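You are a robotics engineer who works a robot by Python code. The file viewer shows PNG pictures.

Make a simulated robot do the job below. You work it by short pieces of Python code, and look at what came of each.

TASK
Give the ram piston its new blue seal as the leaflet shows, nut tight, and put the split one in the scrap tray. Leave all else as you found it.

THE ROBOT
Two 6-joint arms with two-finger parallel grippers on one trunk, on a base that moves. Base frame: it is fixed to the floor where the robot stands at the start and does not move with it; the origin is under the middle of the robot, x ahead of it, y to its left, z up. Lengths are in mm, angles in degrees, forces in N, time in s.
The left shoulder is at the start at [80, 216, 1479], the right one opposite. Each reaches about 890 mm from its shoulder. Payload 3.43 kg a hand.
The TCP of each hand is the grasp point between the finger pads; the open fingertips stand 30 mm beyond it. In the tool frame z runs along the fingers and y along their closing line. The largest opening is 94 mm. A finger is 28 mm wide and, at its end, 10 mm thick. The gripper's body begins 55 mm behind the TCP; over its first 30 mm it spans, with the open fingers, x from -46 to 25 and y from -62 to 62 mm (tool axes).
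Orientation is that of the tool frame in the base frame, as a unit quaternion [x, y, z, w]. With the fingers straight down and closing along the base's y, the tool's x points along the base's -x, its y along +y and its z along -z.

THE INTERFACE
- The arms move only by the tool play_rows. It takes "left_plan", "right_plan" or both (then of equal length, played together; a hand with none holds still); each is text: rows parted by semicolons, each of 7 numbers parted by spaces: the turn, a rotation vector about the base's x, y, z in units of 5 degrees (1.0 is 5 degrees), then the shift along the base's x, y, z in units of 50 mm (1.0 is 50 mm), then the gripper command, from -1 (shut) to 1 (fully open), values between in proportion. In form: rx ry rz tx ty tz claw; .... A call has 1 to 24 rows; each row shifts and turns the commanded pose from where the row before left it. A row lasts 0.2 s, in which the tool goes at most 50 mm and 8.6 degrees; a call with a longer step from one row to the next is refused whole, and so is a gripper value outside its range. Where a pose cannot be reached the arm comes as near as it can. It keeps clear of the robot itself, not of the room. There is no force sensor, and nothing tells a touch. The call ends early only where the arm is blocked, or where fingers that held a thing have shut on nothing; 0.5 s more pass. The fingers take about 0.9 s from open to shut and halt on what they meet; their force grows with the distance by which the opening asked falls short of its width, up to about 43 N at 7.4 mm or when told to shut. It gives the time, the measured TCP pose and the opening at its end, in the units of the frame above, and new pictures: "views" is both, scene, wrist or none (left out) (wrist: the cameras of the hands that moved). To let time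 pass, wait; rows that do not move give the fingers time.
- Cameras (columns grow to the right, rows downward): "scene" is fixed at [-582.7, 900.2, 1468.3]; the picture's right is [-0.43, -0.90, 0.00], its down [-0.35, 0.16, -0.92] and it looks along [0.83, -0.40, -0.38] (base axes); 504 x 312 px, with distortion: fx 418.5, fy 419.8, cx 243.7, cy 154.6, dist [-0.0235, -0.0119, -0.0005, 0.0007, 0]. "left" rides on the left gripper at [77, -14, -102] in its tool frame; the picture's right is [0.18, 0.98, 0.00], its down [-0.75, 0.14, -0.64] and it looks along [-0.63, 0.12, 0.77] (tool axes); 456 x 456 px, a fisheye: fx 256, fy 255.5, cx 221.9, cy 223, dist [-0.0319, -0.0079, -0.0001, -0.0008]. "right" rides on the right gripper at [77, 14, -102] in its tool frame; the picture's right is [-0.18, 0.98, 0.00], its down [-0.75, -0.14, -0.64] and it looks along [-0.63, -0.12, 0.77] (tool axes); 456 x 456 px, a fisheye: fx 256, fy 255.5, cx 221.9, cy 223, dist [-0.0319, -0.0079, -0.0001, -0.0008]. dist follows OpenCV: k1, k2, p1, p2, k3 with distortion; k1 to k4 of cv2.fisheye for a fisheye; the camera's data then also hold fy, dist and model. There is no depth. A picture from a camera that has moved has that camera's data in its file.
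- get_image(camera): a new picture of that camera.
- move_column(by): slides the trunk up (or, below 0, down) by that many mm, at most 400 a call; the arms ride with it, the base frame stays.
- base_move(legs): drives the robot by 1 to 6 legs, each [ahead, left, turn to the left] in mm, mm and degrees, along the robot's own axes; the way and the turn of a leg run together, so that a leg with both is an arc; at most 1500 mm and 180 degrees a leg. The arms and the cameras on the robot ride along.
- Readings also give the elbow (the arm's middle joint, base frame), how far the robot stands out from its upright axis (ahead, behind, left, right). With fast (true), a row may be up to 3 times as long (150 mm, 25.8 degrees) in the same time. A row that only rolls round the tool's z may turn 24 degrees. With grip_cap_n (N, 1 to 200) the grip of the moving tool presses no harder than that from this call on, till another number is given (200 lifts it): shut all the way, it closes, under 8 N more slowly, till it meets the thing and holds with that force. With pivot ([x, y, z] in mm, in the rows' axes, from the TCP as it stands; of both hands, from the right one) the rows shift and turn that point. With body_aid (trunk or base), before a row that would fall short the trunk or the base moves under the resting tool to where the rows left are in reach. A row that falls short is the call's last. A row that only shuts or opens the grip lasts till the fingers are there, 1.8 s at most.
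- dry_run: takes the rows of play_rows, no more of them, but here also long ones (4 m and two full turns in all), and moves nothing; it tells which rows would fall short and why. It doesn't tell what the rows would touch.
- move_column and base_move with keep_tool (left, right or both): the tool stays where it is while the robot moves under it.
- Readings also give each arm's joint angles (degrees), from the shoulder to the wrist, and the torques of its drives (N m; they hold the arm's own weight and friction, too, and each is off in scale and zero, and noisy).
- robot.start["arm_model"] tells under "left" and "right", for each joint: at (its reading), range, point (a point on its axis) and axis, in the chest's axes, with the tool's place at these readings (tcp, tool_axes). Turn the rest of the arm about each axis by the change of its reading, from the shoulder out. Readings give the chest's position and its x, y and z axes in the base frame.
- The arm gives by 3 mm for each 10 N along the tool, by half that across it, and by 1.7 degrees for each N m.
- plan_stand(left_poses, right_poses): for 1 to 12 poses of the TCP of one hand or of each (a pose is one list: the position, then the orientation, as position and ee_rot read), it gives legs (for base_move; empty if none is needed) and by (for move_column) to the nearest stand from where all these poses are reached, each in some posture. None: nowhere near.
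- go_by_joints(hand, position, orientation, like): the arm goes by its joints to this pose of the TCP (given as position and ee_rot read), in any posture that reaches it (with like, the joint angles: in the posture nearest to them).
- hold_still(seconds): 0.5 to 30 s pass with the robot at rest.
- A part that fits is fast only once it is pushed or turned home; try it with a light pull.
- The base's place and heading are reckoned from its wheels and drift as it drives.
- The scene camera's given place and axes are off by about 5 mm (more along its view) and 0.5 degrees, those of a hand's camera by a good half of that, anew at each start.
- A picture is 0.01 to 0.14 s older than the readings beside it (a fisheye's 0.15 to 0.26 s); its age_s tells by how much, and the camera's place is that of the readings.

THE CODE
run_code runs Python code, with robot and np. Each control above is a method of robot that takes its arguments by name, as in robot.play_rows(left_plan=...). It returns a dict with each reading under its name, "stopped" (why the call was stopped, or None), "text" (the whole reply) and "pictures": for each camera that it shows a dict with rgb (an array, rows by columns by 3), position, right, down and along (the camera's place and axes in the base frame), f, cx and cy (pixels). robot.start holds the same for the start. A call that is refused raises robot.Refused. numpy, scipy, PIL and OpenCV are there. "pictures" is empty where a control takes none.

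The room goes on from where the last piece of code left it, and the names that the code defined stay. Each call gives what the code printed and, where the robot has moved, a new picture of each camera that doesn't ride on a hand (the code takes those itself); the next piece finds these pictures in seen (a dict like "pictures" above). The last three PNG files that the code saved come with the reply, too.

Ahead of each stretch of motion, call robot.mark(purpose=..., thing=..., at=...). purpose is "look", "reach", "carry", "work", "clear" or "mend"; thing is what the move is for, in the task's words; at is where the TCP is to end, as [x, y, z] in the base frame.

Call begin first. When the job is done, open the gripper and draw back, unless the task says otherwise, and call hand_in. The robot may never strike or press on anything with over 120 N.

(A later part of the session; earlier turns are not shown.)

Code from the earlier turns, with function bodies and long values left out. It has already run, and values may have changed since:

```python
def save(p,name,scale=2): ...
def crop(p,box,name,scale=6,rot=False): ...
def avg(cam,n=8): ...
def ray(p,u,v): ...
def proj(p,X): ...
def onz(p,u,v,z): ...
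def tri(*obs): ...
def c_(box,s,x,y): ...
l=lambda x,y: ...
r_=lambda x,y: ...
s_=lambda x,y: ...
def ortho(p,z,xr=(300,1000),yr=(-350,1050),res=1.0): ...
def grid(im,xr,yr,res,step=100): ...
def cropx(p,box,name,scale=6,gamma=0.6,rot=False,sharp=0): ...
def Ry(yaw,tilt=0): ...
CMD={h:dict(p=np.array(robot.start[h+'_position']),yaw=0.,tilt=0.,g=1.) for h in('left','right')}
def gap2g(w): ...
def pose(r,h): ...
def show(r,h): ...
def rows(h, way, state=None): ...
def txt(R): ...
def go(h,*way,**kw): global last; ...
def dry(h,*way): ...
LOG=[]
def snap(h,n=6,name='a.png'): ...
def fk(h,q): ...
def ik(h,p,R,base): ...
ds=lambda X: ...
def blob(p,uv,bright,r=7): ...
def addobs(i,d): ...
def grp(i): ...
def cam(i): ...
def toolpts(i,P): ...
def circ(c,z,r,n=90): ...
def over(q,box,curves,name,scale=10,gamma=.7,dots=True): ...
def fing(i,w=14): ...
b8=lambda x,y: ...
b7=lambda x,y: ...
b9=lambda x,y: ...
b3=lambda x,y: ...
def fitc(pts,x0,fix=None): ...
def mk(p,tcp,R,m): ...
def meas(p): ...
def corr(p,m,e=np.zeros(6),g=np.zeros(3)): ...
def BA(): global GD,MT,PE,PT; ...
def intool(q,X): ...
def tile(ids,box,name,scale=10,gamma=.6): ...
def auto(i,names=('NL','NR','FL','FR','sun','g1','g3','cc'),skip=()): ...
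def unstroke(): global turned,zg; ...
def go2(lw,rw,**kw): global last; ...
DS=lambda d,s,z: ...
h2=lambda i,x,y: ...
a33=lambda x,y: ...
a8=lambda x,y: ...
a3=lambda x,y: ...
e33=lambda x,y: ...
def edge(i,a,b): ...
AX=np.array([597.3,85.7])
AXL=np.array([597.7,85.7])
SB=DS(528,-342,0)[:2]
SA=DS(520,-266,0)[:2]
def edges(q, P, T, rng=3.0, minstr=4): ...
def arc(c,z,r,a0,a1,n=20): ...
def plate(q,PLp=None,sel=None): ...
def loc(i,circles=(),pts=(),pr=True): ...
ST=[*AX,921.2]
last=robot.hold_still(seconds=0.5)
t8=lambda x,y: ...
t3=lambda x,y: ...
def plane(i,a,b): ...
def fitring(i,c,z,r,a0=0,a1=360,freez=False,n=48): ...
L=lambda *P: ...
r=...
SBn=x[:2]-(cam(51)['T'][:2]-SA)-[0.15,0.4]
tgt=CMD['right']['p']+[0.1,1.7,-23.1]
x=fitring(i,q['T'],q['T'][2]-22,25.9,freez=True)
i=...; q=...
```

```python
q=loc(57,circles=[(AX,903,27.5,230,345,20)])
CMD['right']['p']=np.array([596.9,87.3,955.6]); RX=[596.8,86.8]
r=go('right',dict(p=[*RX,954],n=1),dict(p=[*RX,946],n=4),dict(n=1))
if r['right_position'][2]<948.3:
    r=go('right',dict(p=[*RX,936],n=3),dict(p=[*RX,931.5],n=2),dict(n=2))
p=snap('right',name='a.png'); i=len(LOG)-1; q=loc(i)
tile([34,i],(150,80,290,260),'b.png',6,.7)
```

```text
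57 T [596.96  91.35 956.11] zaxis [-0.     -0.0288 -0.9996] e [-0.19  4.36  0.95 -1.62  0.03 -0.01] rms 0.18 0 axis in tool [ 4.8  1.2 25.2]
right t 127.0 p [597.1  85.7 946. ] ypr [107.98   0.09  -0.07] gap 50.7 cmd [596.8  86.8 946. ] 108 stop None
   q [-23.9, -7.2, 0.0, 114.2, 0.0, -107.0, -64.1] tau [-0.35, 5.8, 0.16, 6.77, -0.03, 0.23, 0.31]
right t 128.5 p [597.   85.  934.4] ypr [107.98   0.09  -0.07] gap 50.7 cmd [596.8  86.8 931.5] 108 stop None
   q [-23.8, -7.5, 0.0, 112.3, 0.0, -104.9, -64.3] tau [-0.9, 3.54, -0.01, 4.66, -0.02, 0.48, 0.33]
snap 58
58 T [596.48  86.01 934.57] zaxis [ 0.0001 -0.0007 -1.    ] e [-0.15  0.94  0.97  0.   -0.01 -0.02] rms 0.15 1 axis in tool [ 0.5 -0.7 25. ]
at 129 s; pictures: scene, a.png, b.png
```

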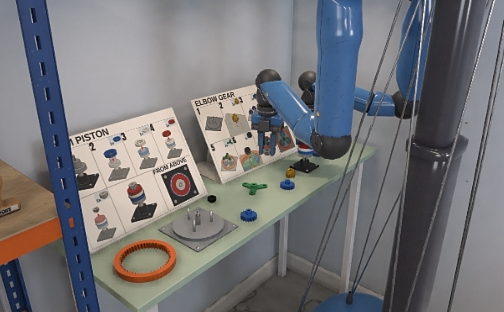

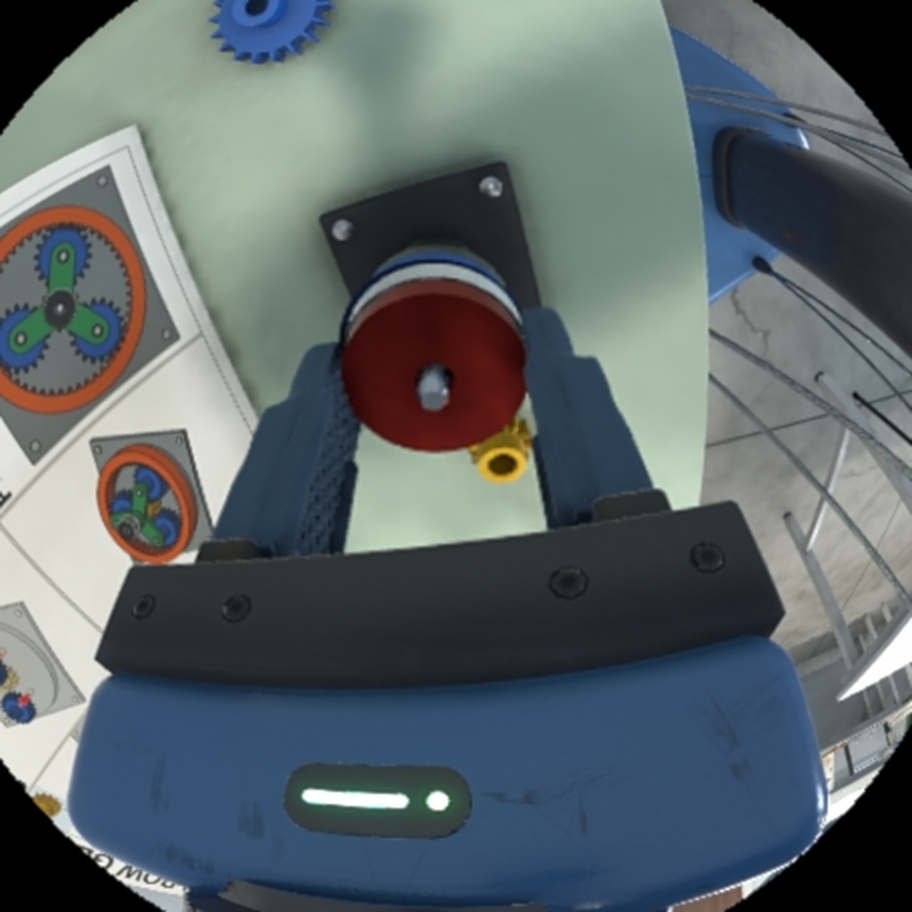

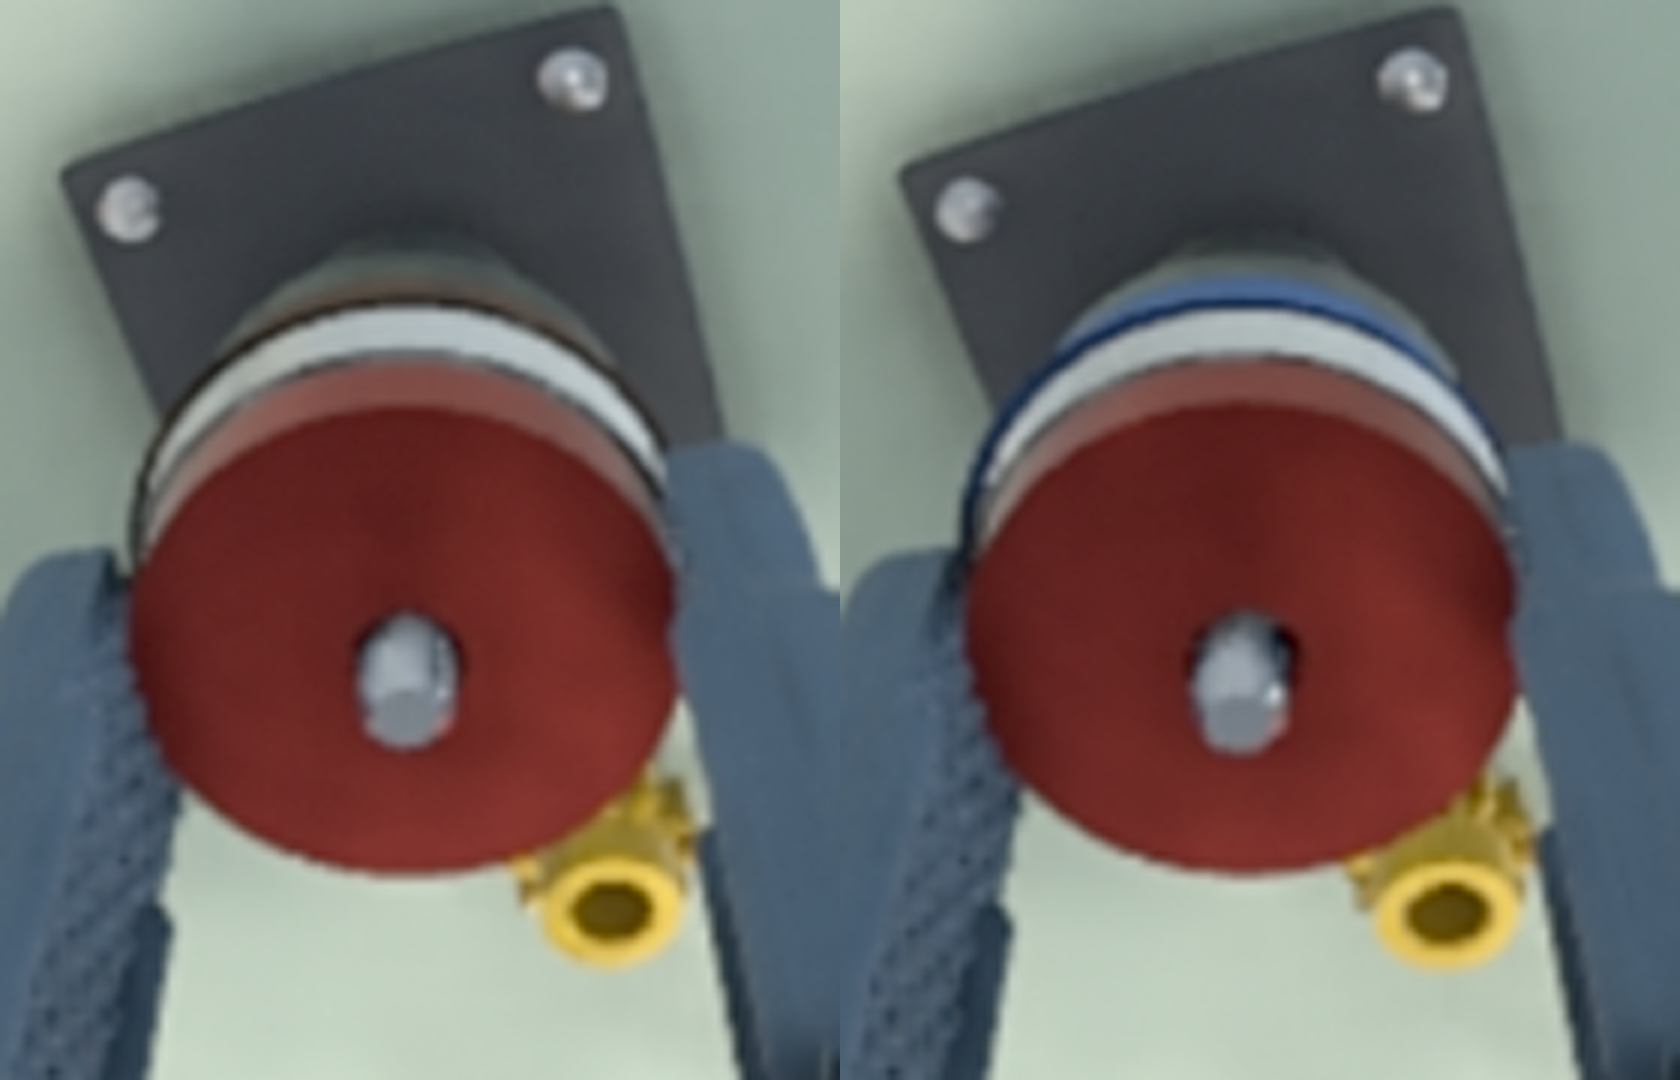

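```python
robot.mark(purpose='clear',thing='red disc on the piston',at=[684,-94,1003])
go('right',dict(p=[*RX,933.5],n=1),dict(g=gap2g(68),n=1))
robot.mark(purpose='carry',thing='nut onto the piston',at=[*AXL,960])
rw=[dict(p=[*RX,966],n=2),dict(p=[645,-50,985],yaw=70,tilt=6,n=6,g=gap2g(85)),dict(p=[684,-94,1003],yaw=29,tilt=22,n=6,g=1)]
lw=[dict(n=5),dict(p=[*AXL,975],n=8),dict(p=[*AXL,961],n=2),dict(n=3)]
go2(lw,rw)
p=snap('left',name='a.png'); i=len(LOG)-1; q=loc(i)
over(q,(140,70,300,250),[plate(q)[0],circ(AX,921.2,3.3,20),circ(AX,913,25.9,60)],'a.png',7,.7)
snap('right',name='b.png'); tile([8,31,len(LOG)-1],(385,65,456,155),'c.png',8)
for j in (12,18,22,26,28,30): loc(j)
```

```text
right t 129.5 p [596.4  86.1 932.5] ypr [107.98   0.     0.  ] gap 67.4 cmd [596.8  86.8 933.5] 108 stop None
   q [-23.8, -7.5, 0.0, 112.2, 0.0, -104.7, -64.2] tau [-0.3, 5.61, -0.07, 6.45, -0.11, 0.25, 0.28]
left t 133.6 p [596.4  86.8 959.6] ypr [136.2   -0.34   0.38] gap 26.6 cmd [597.7  85.7 961. ] 136 stop None
   q [-47.5, 10.4, 0.0, 96.5, 0.2, -107.3, 164.0] tau [-0.24, 13.6, -1.56, 10.45, -0.14, -0.07, 0.11]
right t 133.6 p [ 684.3  -95.3 1002.8] ypr [ 28.88 -22.21   0.24] gap 92.5 cmd [ 684.  -94. 1003.] 29 stop None
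   q [21.7, -16.1, 0.0, 129.7, 11.3, -94.4, -28.0] tau [-0.44, 3.36, 0.1, 7.06, 0.13, 0.53, 0.31]
snap 59
59 T [596.48  87.12 961.3 ] zaxis [-0.0087 -0.0006 -1.    ] e [-0.16  0.98  1.26  0.03  0.01 -0.01] rms 0.09 0 axis in tool [ 1.7  0.3 25. ]
snap 60
12 T [597.74  85.53 947.  ] zaxis [-0.0059 -0.0036 -1.    ] e [-0.49  0.38  0.3  -0.01 -0.    0.02] rms 0.18 2 axis in tool [-0.3 -0.2 25. ]
18 T [597.16  85.05 949.04] zaxis [-0.003  -0.0019 -1.    ] e [ 0.11 -0.23  1.77 -0.02 -0.   -0.  ] rms 0.10 0 axis in tool [-0.3 -0.7 25. ]
22 T [597.26  85.21 950.23] zaxis [-0.0077 -0.0057 -1.    ] e [-0.2   0.31  1.31  0.    0.02 -0.12] rms 0.13 0 axis in tool [-0.3 -0.6 25. ]
26 T [597.32  85.29 951.66] zaxis [-0.0055 -0.0078 -1.    ] e [-0.49 -0.46  1.36 -0.03  0.03 -0.12] rms 0.13 0 axis in tool [-0.3 -0.5 25. ]
28 T [597.25  85.31 952.65] zaxis [-0.0103 -0.0058 -0.9999] e [-0.05 -0.2   2.47 -0.02  0.01 -0.34] rms 0.17 0 axis in tool [-0.2 -0.6 25. ]
30 T [597.58  85.51 956.3 ] zaxis [-0.0083 -0.0009 -1.    ] e [-0.37 -0.07  1.26 -0.01  0.02 -0.01] rms 0.11 0 axis in tool [-0.2 -0.1 25. ]
at 134 s; pictures: scene, a.png, b.png, c.png
```

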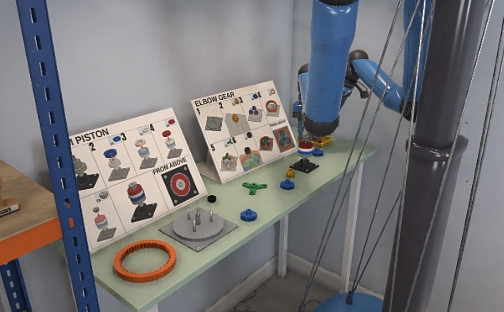

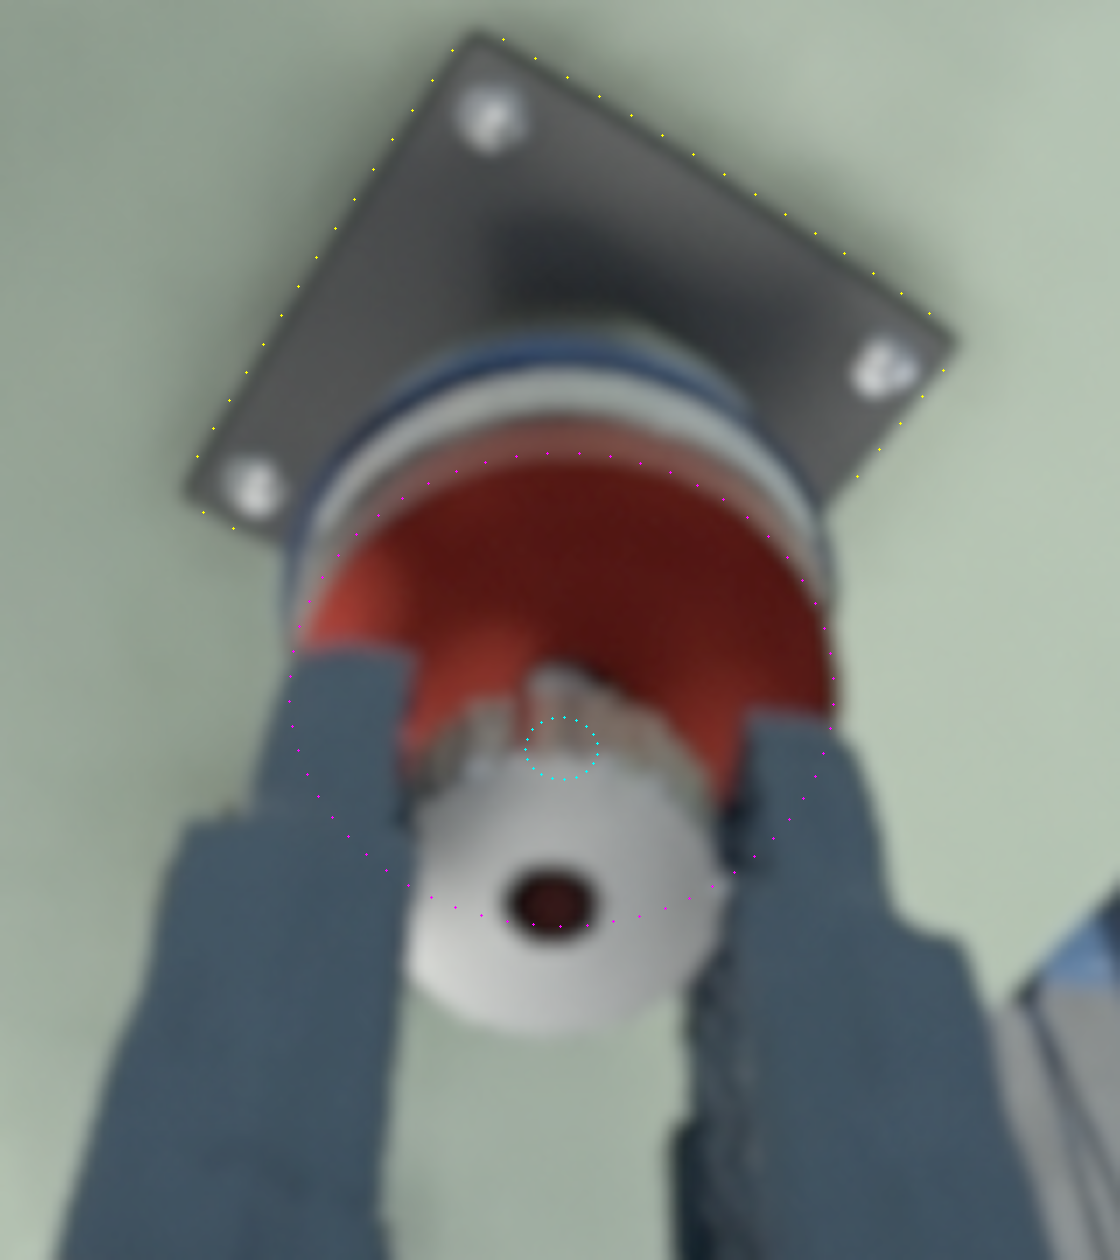

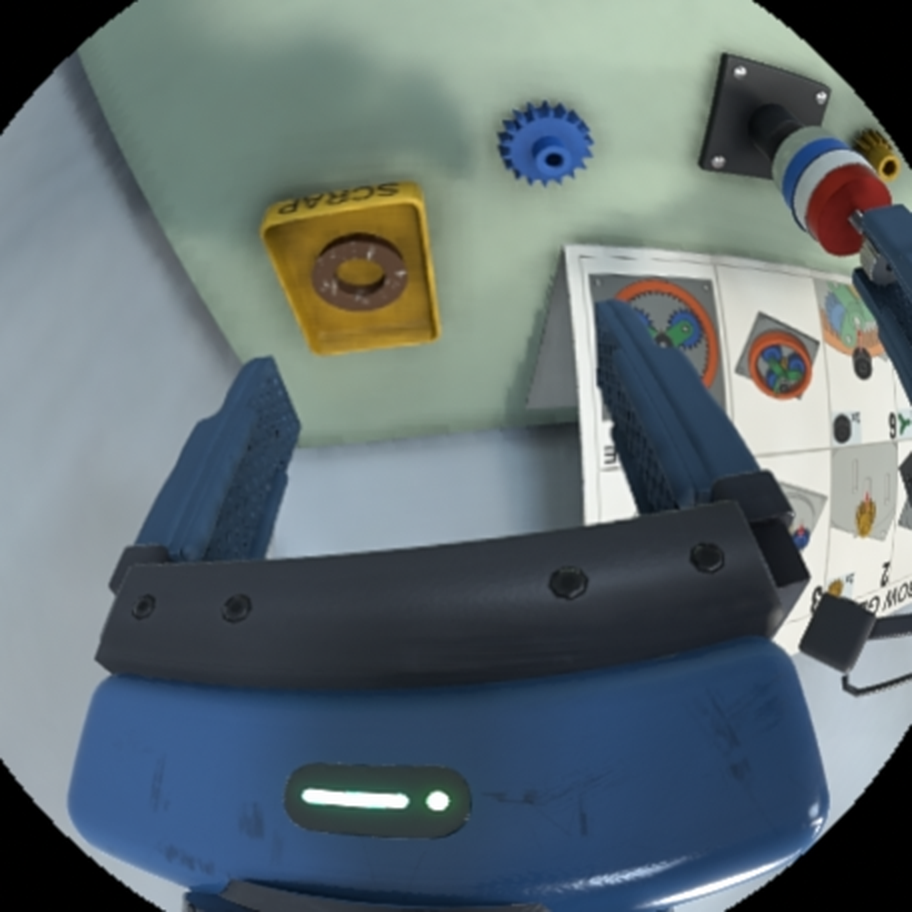

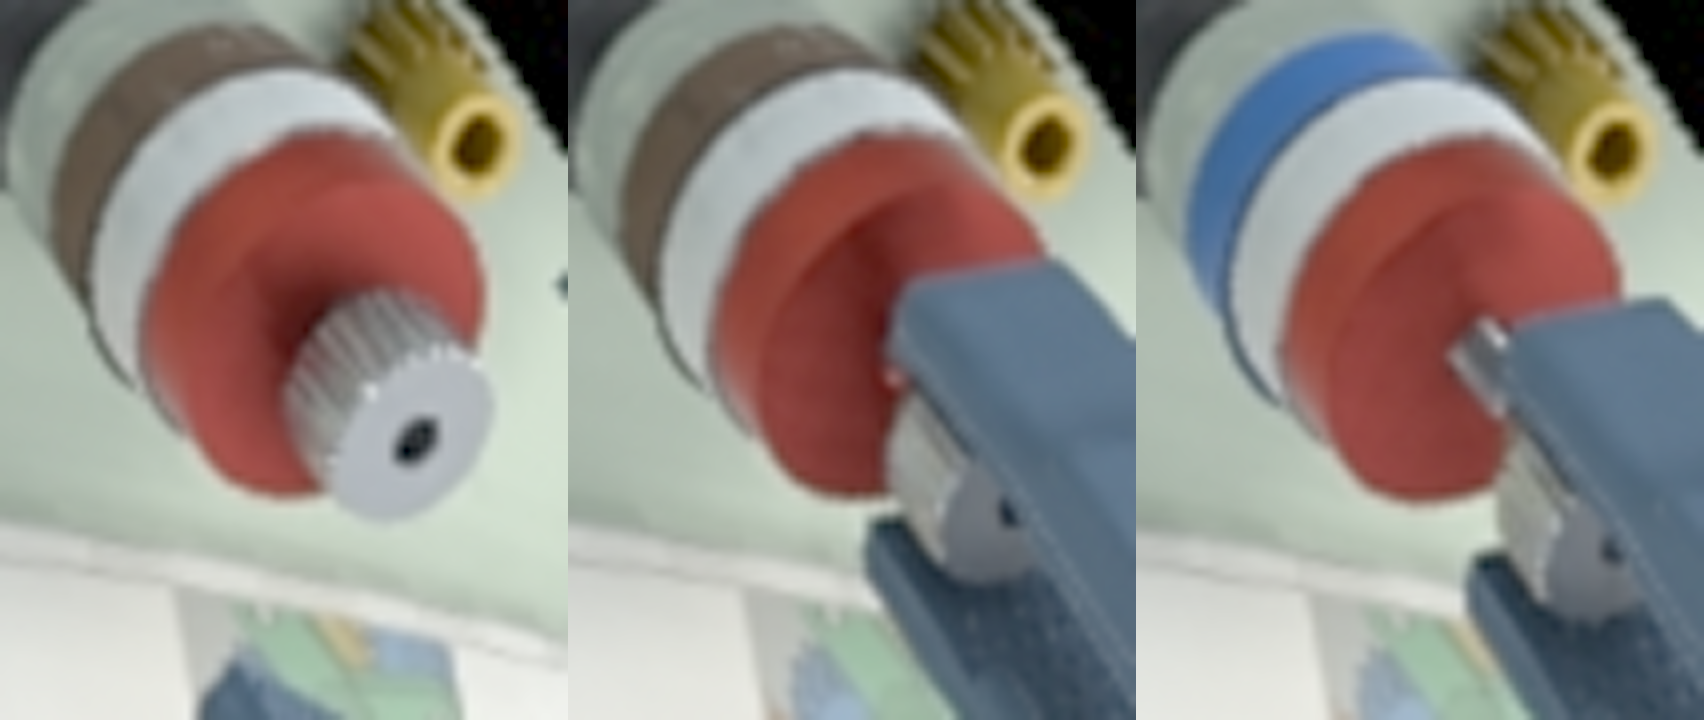

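```python
CMD['left']['p']=np.array([AXL[0]-1.0,AXL[1]+1.65,960.0])
go('left',dict(p=[*AXL,958],n=2),dict(p=[*AXL,949.3],n=5),dict(n=2))
p=snap('left',name='a.png'); i=len(LOG)-1; q=loc(i)
snap('right',name='b.png'); tile([29,31,len(LOG)-1],(385,65,456,155),'c.png',8)
```

```text
left t 135.5 p [596.8  84.7 951.3] ypr [136.31  -0.53   0.21] gap 26.6 cmd [597.7  85.7 949.3] 136 stop None
   q [-47.7, 10.6, 0.0, 94.7, 0.0, -105.8, 164.1] tau [-0.29, 14.02, -1.5, 9.22, 0.29, 0.41, 0.12]
snap 61
61 T [596.91  85.33 952.36] zaxis [-0.0087  0.0032 -1.    ] e [-0.15 -0.1   1.39 -0.02  0.01 -0.04] rms 0.08 0 axis in tool [ 0.2 -0.6 25. ]
snap 62
at 136 s; pictures: scene, a.png, b.png, c.png
```

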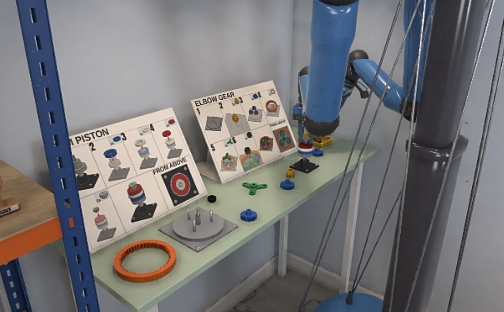

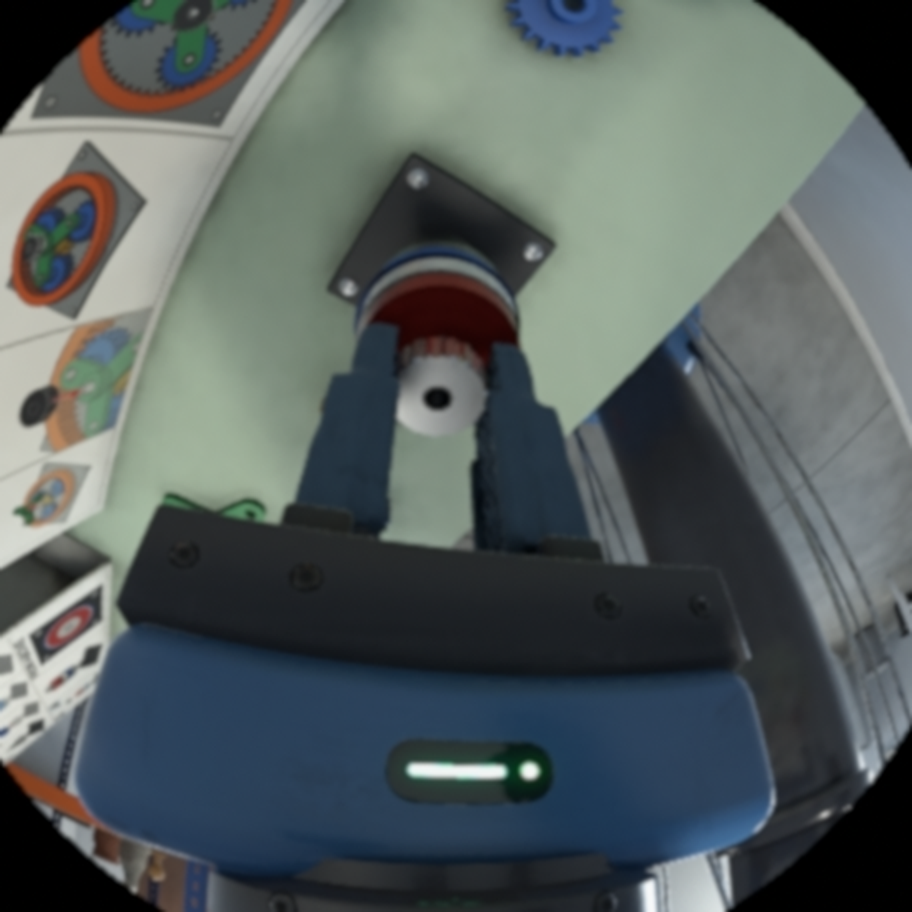

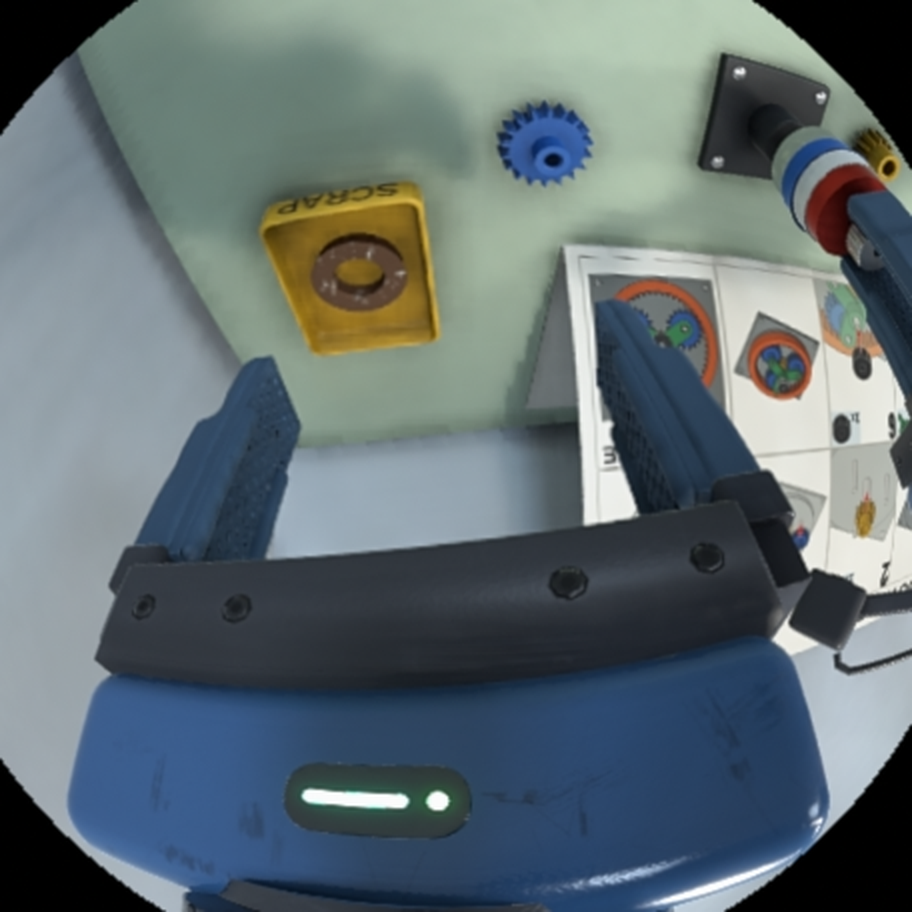

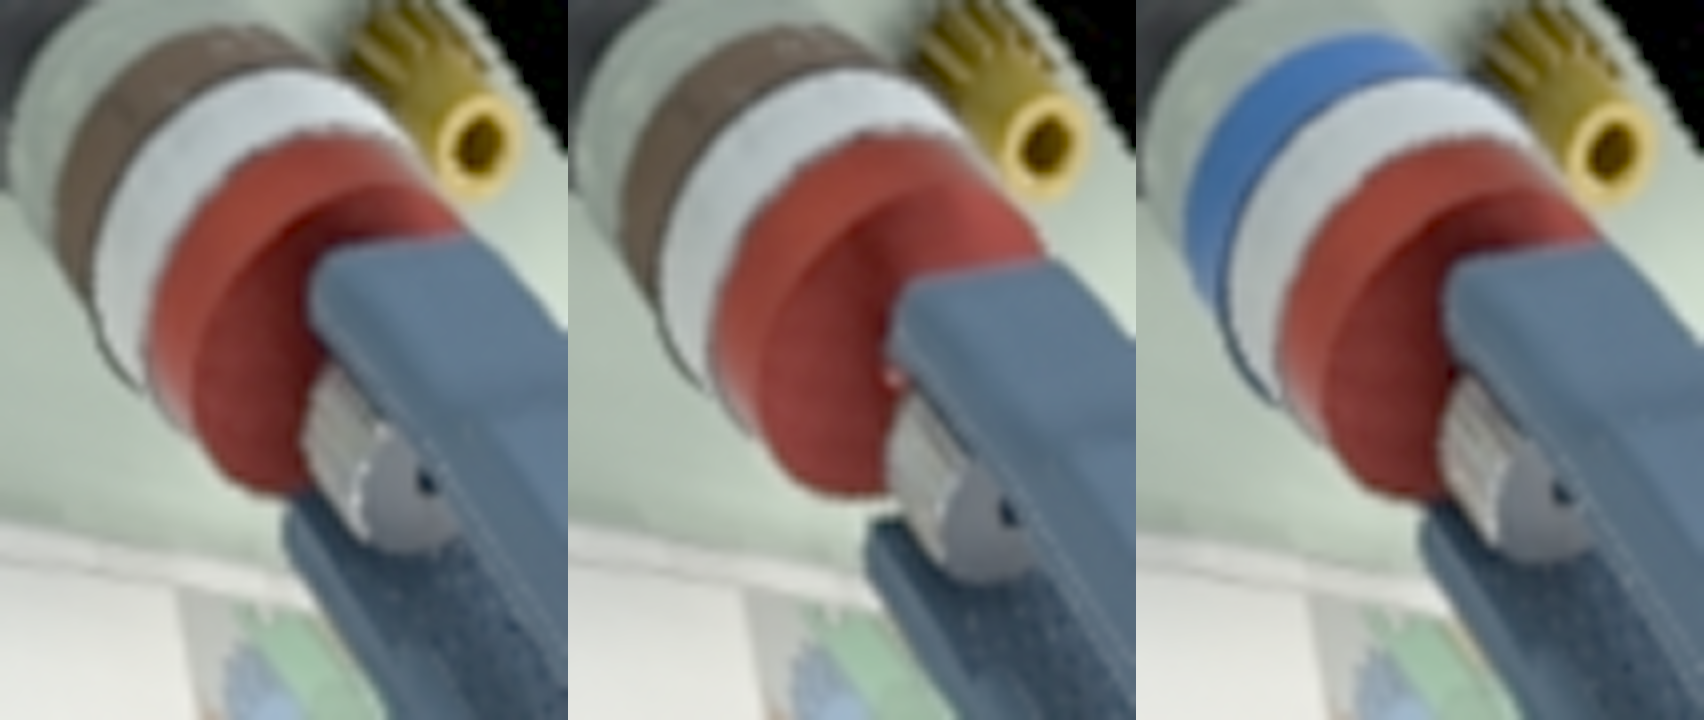

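```python
robot.mark(purpose='work',thing='nut of the ram piston',at=[*AXL,947])
CMD['left']['p'][:2]-=[0.3,0.3]
go('left',dict(yaw=106,w=10),dict(yaw=-190,w=17,p=[*AXL,948.4]),dict(n=1))
go('left',dict(p=[*AXL,953],n=2),dict(n=2))
p=snap('left',name='a.png'); i=len(LOG)-1; q=loc(i)
snap('right',name='b.png'); tile([13,62,len(LOG)-1],(385,65,456,155),'c.png',8)
```

```text
left t 140.1 p [596.3  85.1 949.9] ypr [170.6   -0.09   0.35] gap 26.6 cmd [597.7  85.7 948.4] -190 stop None
   q [-47.6, 10.3, 0.0, 94.8, 0.4, -105.3, -161.6] tau [-0.21, 13.1, -1.37, 8.72, 0.04, 0.4, 0.13]
left t 141.0 p [596.3  85.1 949.9] ypr [170.48  -0.21   0.25] gap 26.6 cmd [597.7  85.7 953. ] -190 stop None
   q [-47.6, 10.2, 0.0, 95.1, 0.3, -105.4, -161.6] tau [-0.02, 18.01, -1.57, 13.96, -0.14, 0.14, 0.12]
snap 63
63 T [597.12  85.55 950.22] zaxis [-0.0042 -0.0041 -1.    ] e [ 0.36 -0.1   0.51 -0.03 -0.03  0.04] rms 0.19 2 axis in tool [ 0.2 -0.3 25. ]
snap 64
at 141 s; pictures: scene, a.png, b.png, c.png
```

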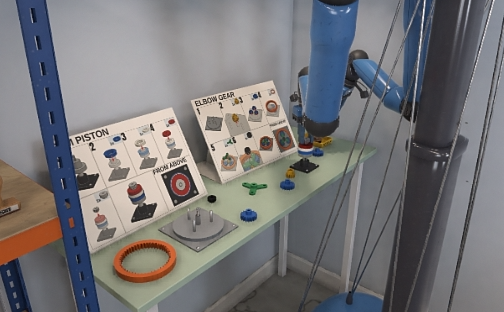

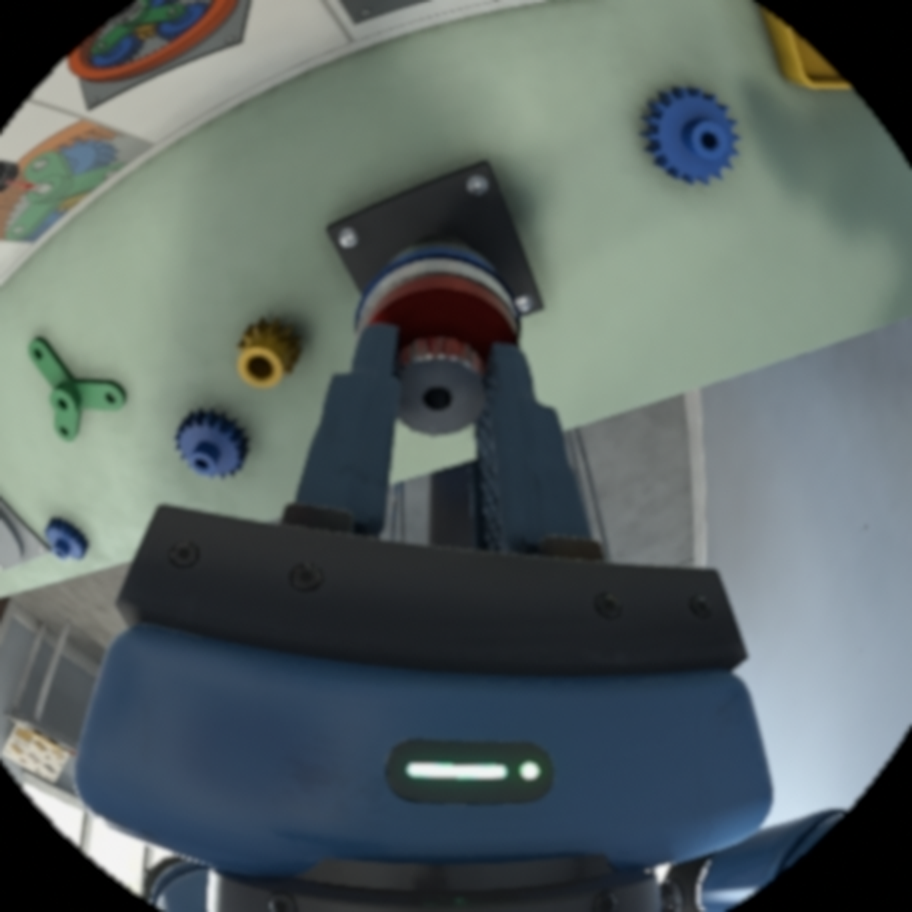

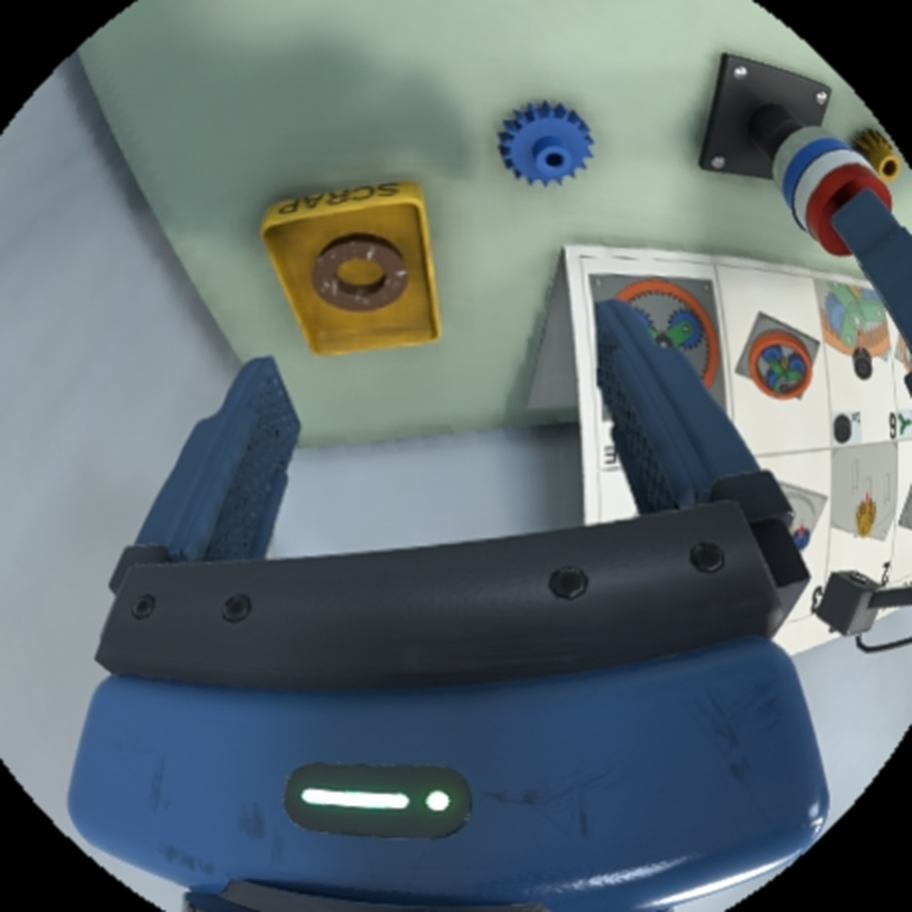

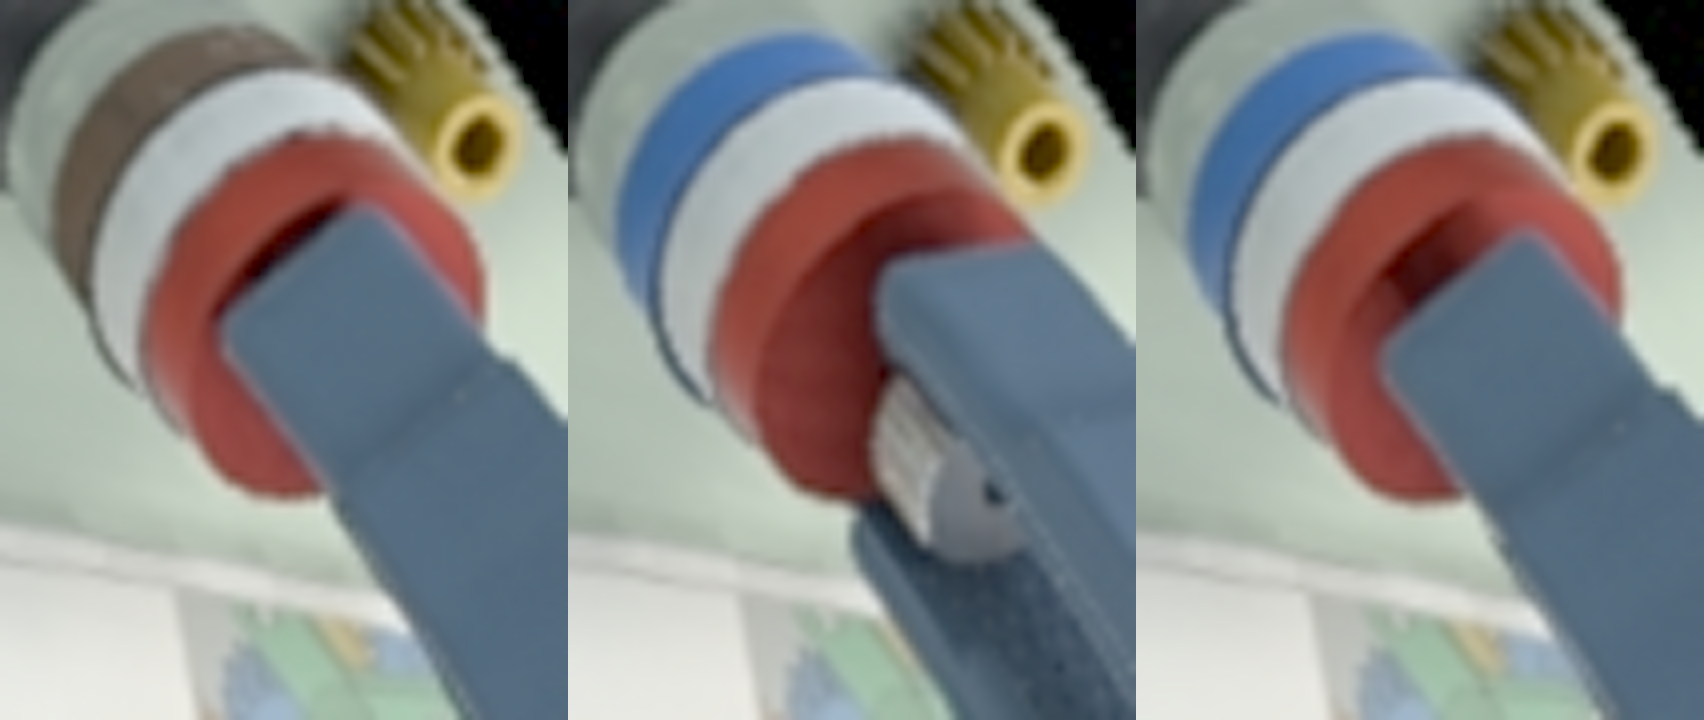

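```python
on=326; zg=950.0
def regrip():
    go('left',dict(p=[*AXL,zg],g=gap2g(30),n=1),dict(g=gap2g(42),n=1),dict(yaw=136,w=22))
def onstroke(to=-190):
    global on,zg
    regrip()
    r=go('left',dict(g=-1,n=1),dict(yaw=to,w=17,p=[*AXL,zg-1.13*(136-to)/326]),dict(n=2))
    on+=136-to; zg-=1.13*(136-to)/326; print('on',on)
    return r['left_joint torques'][6]
for k in range(2):
    if onstroke()<-0.1: break
p=snap('left',name='a.png'); i=len(LOG)-1; q=loc(i)
snap('right',name='b.png'); tile([13,64,len(LOG)-1],(385,65,456,155),'c.png',8)
tile([12,63,i],(175,115,265,225),'b.png',6)
```

```text
left t 145.3 p [599.2  84.5 948.5] ypr [136.21  -0.28   0.23] gap 41.7 cmd [597.7  85.7 950. ] 136 stop None
   q [-47.6, 10.5, 0.0, 94.5, 0.2, -105.2, 164.1] tau [-0.39, 14.33, -1.32, 11.25, -0.16, -0.17, 0.22]
left t 150.4 p [598.7  85.6 947.6] ypr [170.02  -0.1    0.12] gap 26.9 cmd [597.7  85.7 948.9] -190 stop None
   q [-47.7, 10.3, 0.0, 94.5, 0.1, -104.9, -162.0] tau [-1.22, 13.45, -1.61, 10.46, 0.47, -0.01, 0.17]
on 652
left t 154.7 p [597.2  84.7 947.5] ypr [136.42   0.02   0.36] gap 41.8 cmd [597.7  85.7 948.9] 136 stop None
   q [-47.5, 10.4, 0.0, 94.3, 0.3, -104.9, 164.2] tau [-0.19, 14.01, -1.31, 10.93, -0.21, -0.14, 0.13]
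left t 159.9 p [597.6  85.3 946.7] ypr [170.02  -0.22   0.13] gap 26.9 cmd [597.7  85.7 947.7] -190 stop None
   q [-47.6, 10.3, 0.0, 94.2, 0.2, -104.6, -162.1] tau [-0.73, 15.48, -1.27, 10.28, -0.34, 0.27, 0.19]
on 978
snap 65
65 T [598.17  85.51 946.56] zaxis [-0.0034 -0.0033 -1.    ] e [ 0.33 -0.3   0.12 -0.05 -0.03  0.2 ] rms 0.16 2 axis in tool [-0.8 -0.1 25. ]
snap 66
at 160 s; pictures: scene, a.png, c.png, b.png
```

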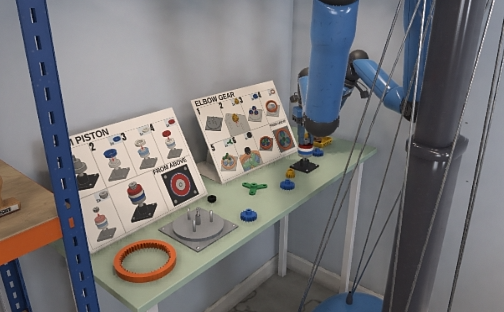

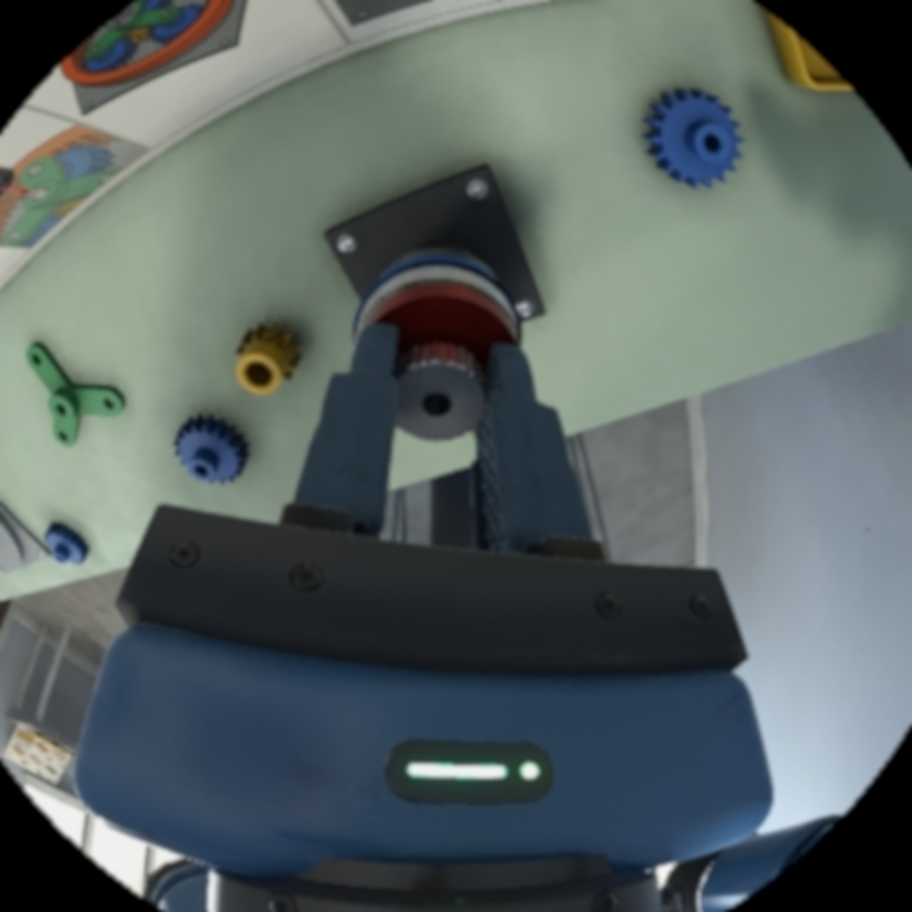

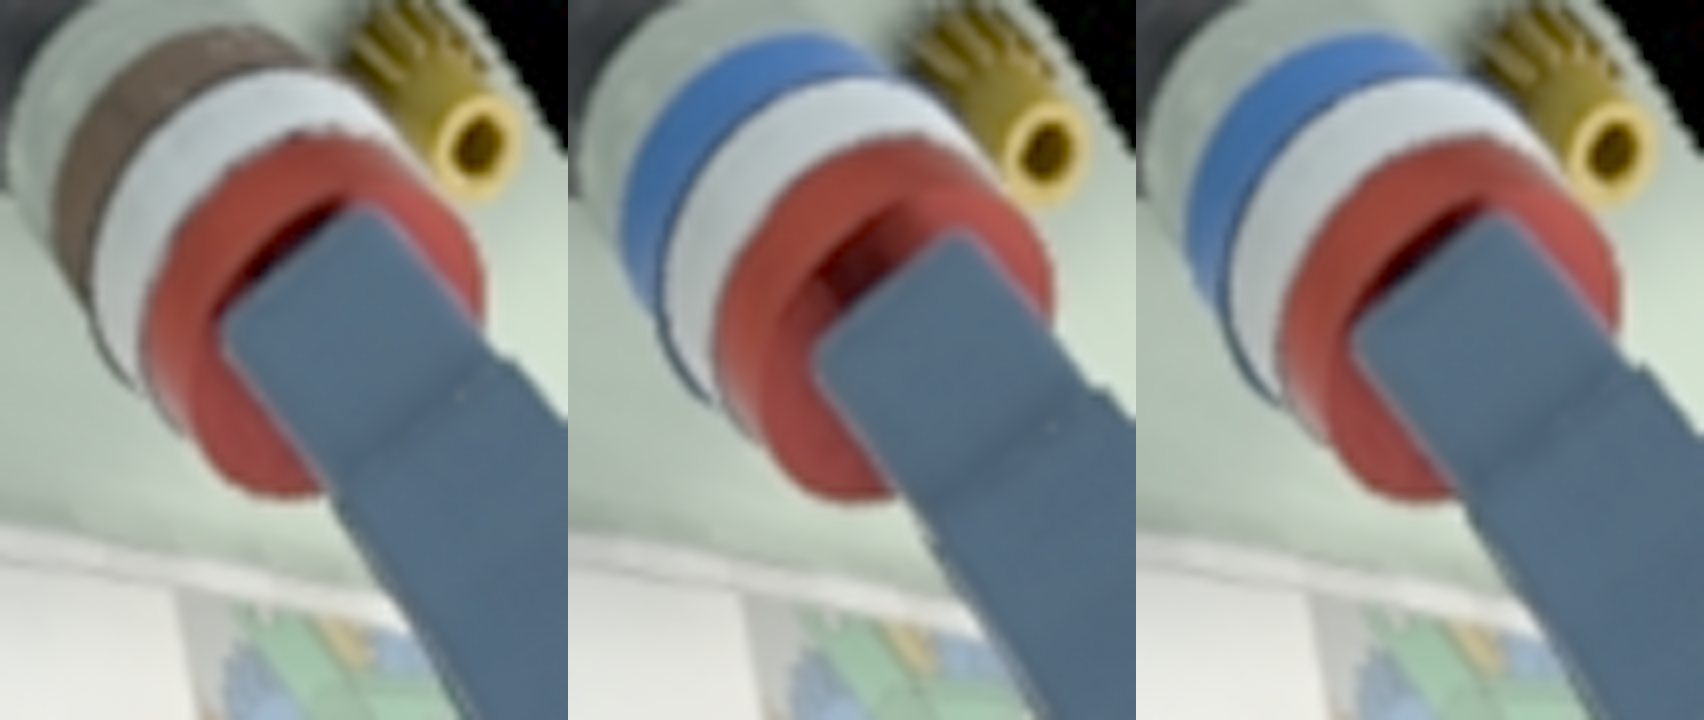

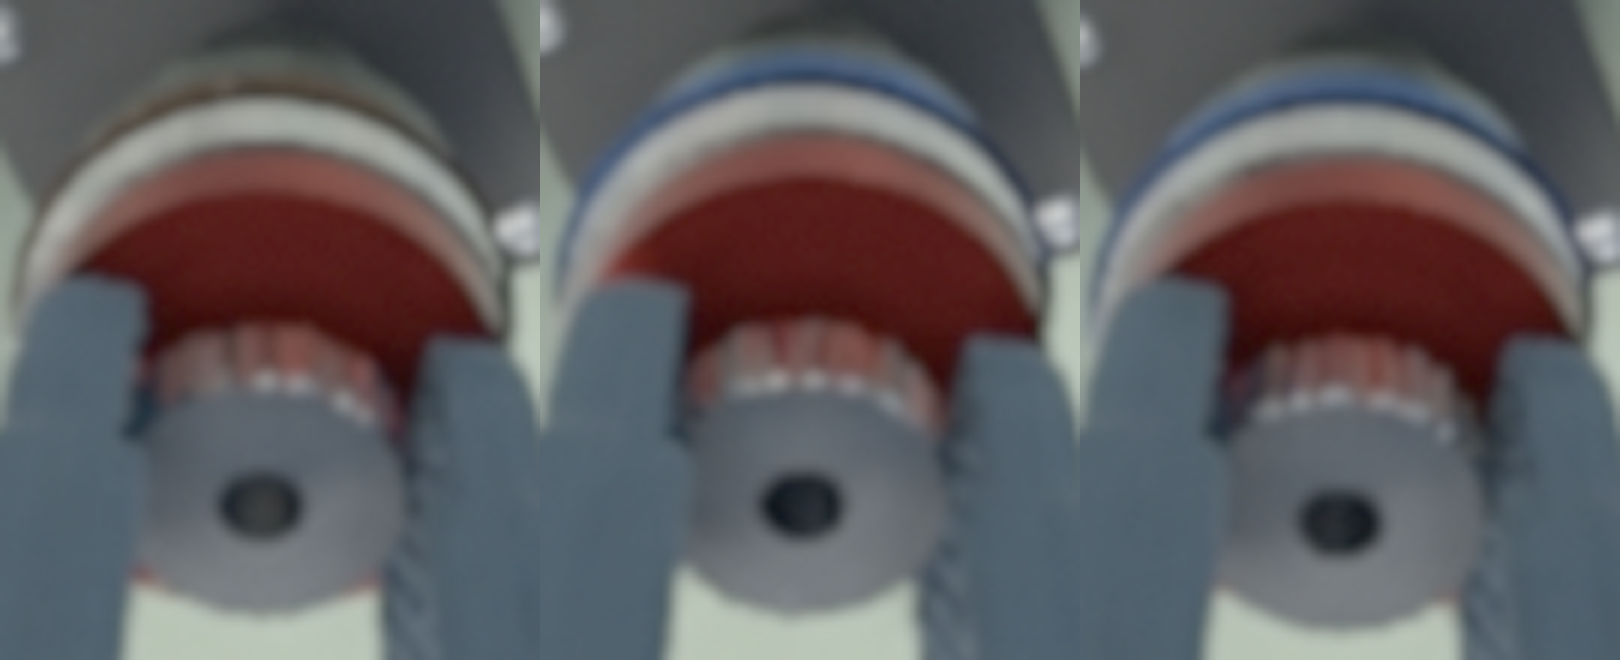

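```python
zg=948.2; CMD['left']['p'][:2]+=[0.3,-0.3]
t=onstroke(-100)
if t>0.0:
    r=go('left',dict(yaw=-190,w=12,p=[*AXL,zg-.3]),dict(n=2)); on+=90; zg-=.3
p=snap('left',name='a.png'); i=len(LOG)-1; q=loc(i)
tile([12,65,i],(175,115,265,225),'b.png',6); print(on)
```

```text
left t 164.2 p [598.4  86.3 946.5] ypr [136.21  -0.23   0.34] gap 41.9 cmd [597.7  85.7 948.2] 136 stop None
   q [-47.6, 10.5, 0.0, 94.0, 0.2, -104.8, 164.0] tau [-0.27, 14.01, -1.65, 10.84, -0.14, -0.15, 0.06]
left t 168.5 p [597.5  86.7 945.2] ypr [-100.14    0.03    0.32] gap 27.1 cmd [597.7  85.7 947.4] -100 stop None
   q [-47.7, 9.9, 0.0, 94.6, -0.1, -104.2, -72.3] tau [-1.41, 14.87, -1.12, 10.28, 0.36, 0.29, 0.16]
on 1214
left t 171.2 p [598.3  85.3 944.9] ypr [170.13   0.15   0.45] gap 27.1 cmd [597.7  85.7 947.1] -190 stop None
   q [-47.5, 10.1, 0.0, 94.2, 0.3, -104.1, -162.2] tau [1.38, 10.56, -1.46, 9.41, -1.01, -0.34, 0.17]
snap 67
67 T [598.34  85.55 945.01] zaxis [ 0.0026 -0.0083 -1.    ] e [ 0.25 -0.01  0.45 -0.03 -0.04  0.03] rms 0.18 2 axis in tool [-1.2 -0.2 25. ]
1304
at 171 s; pictures: scene, a.png, b.png
```

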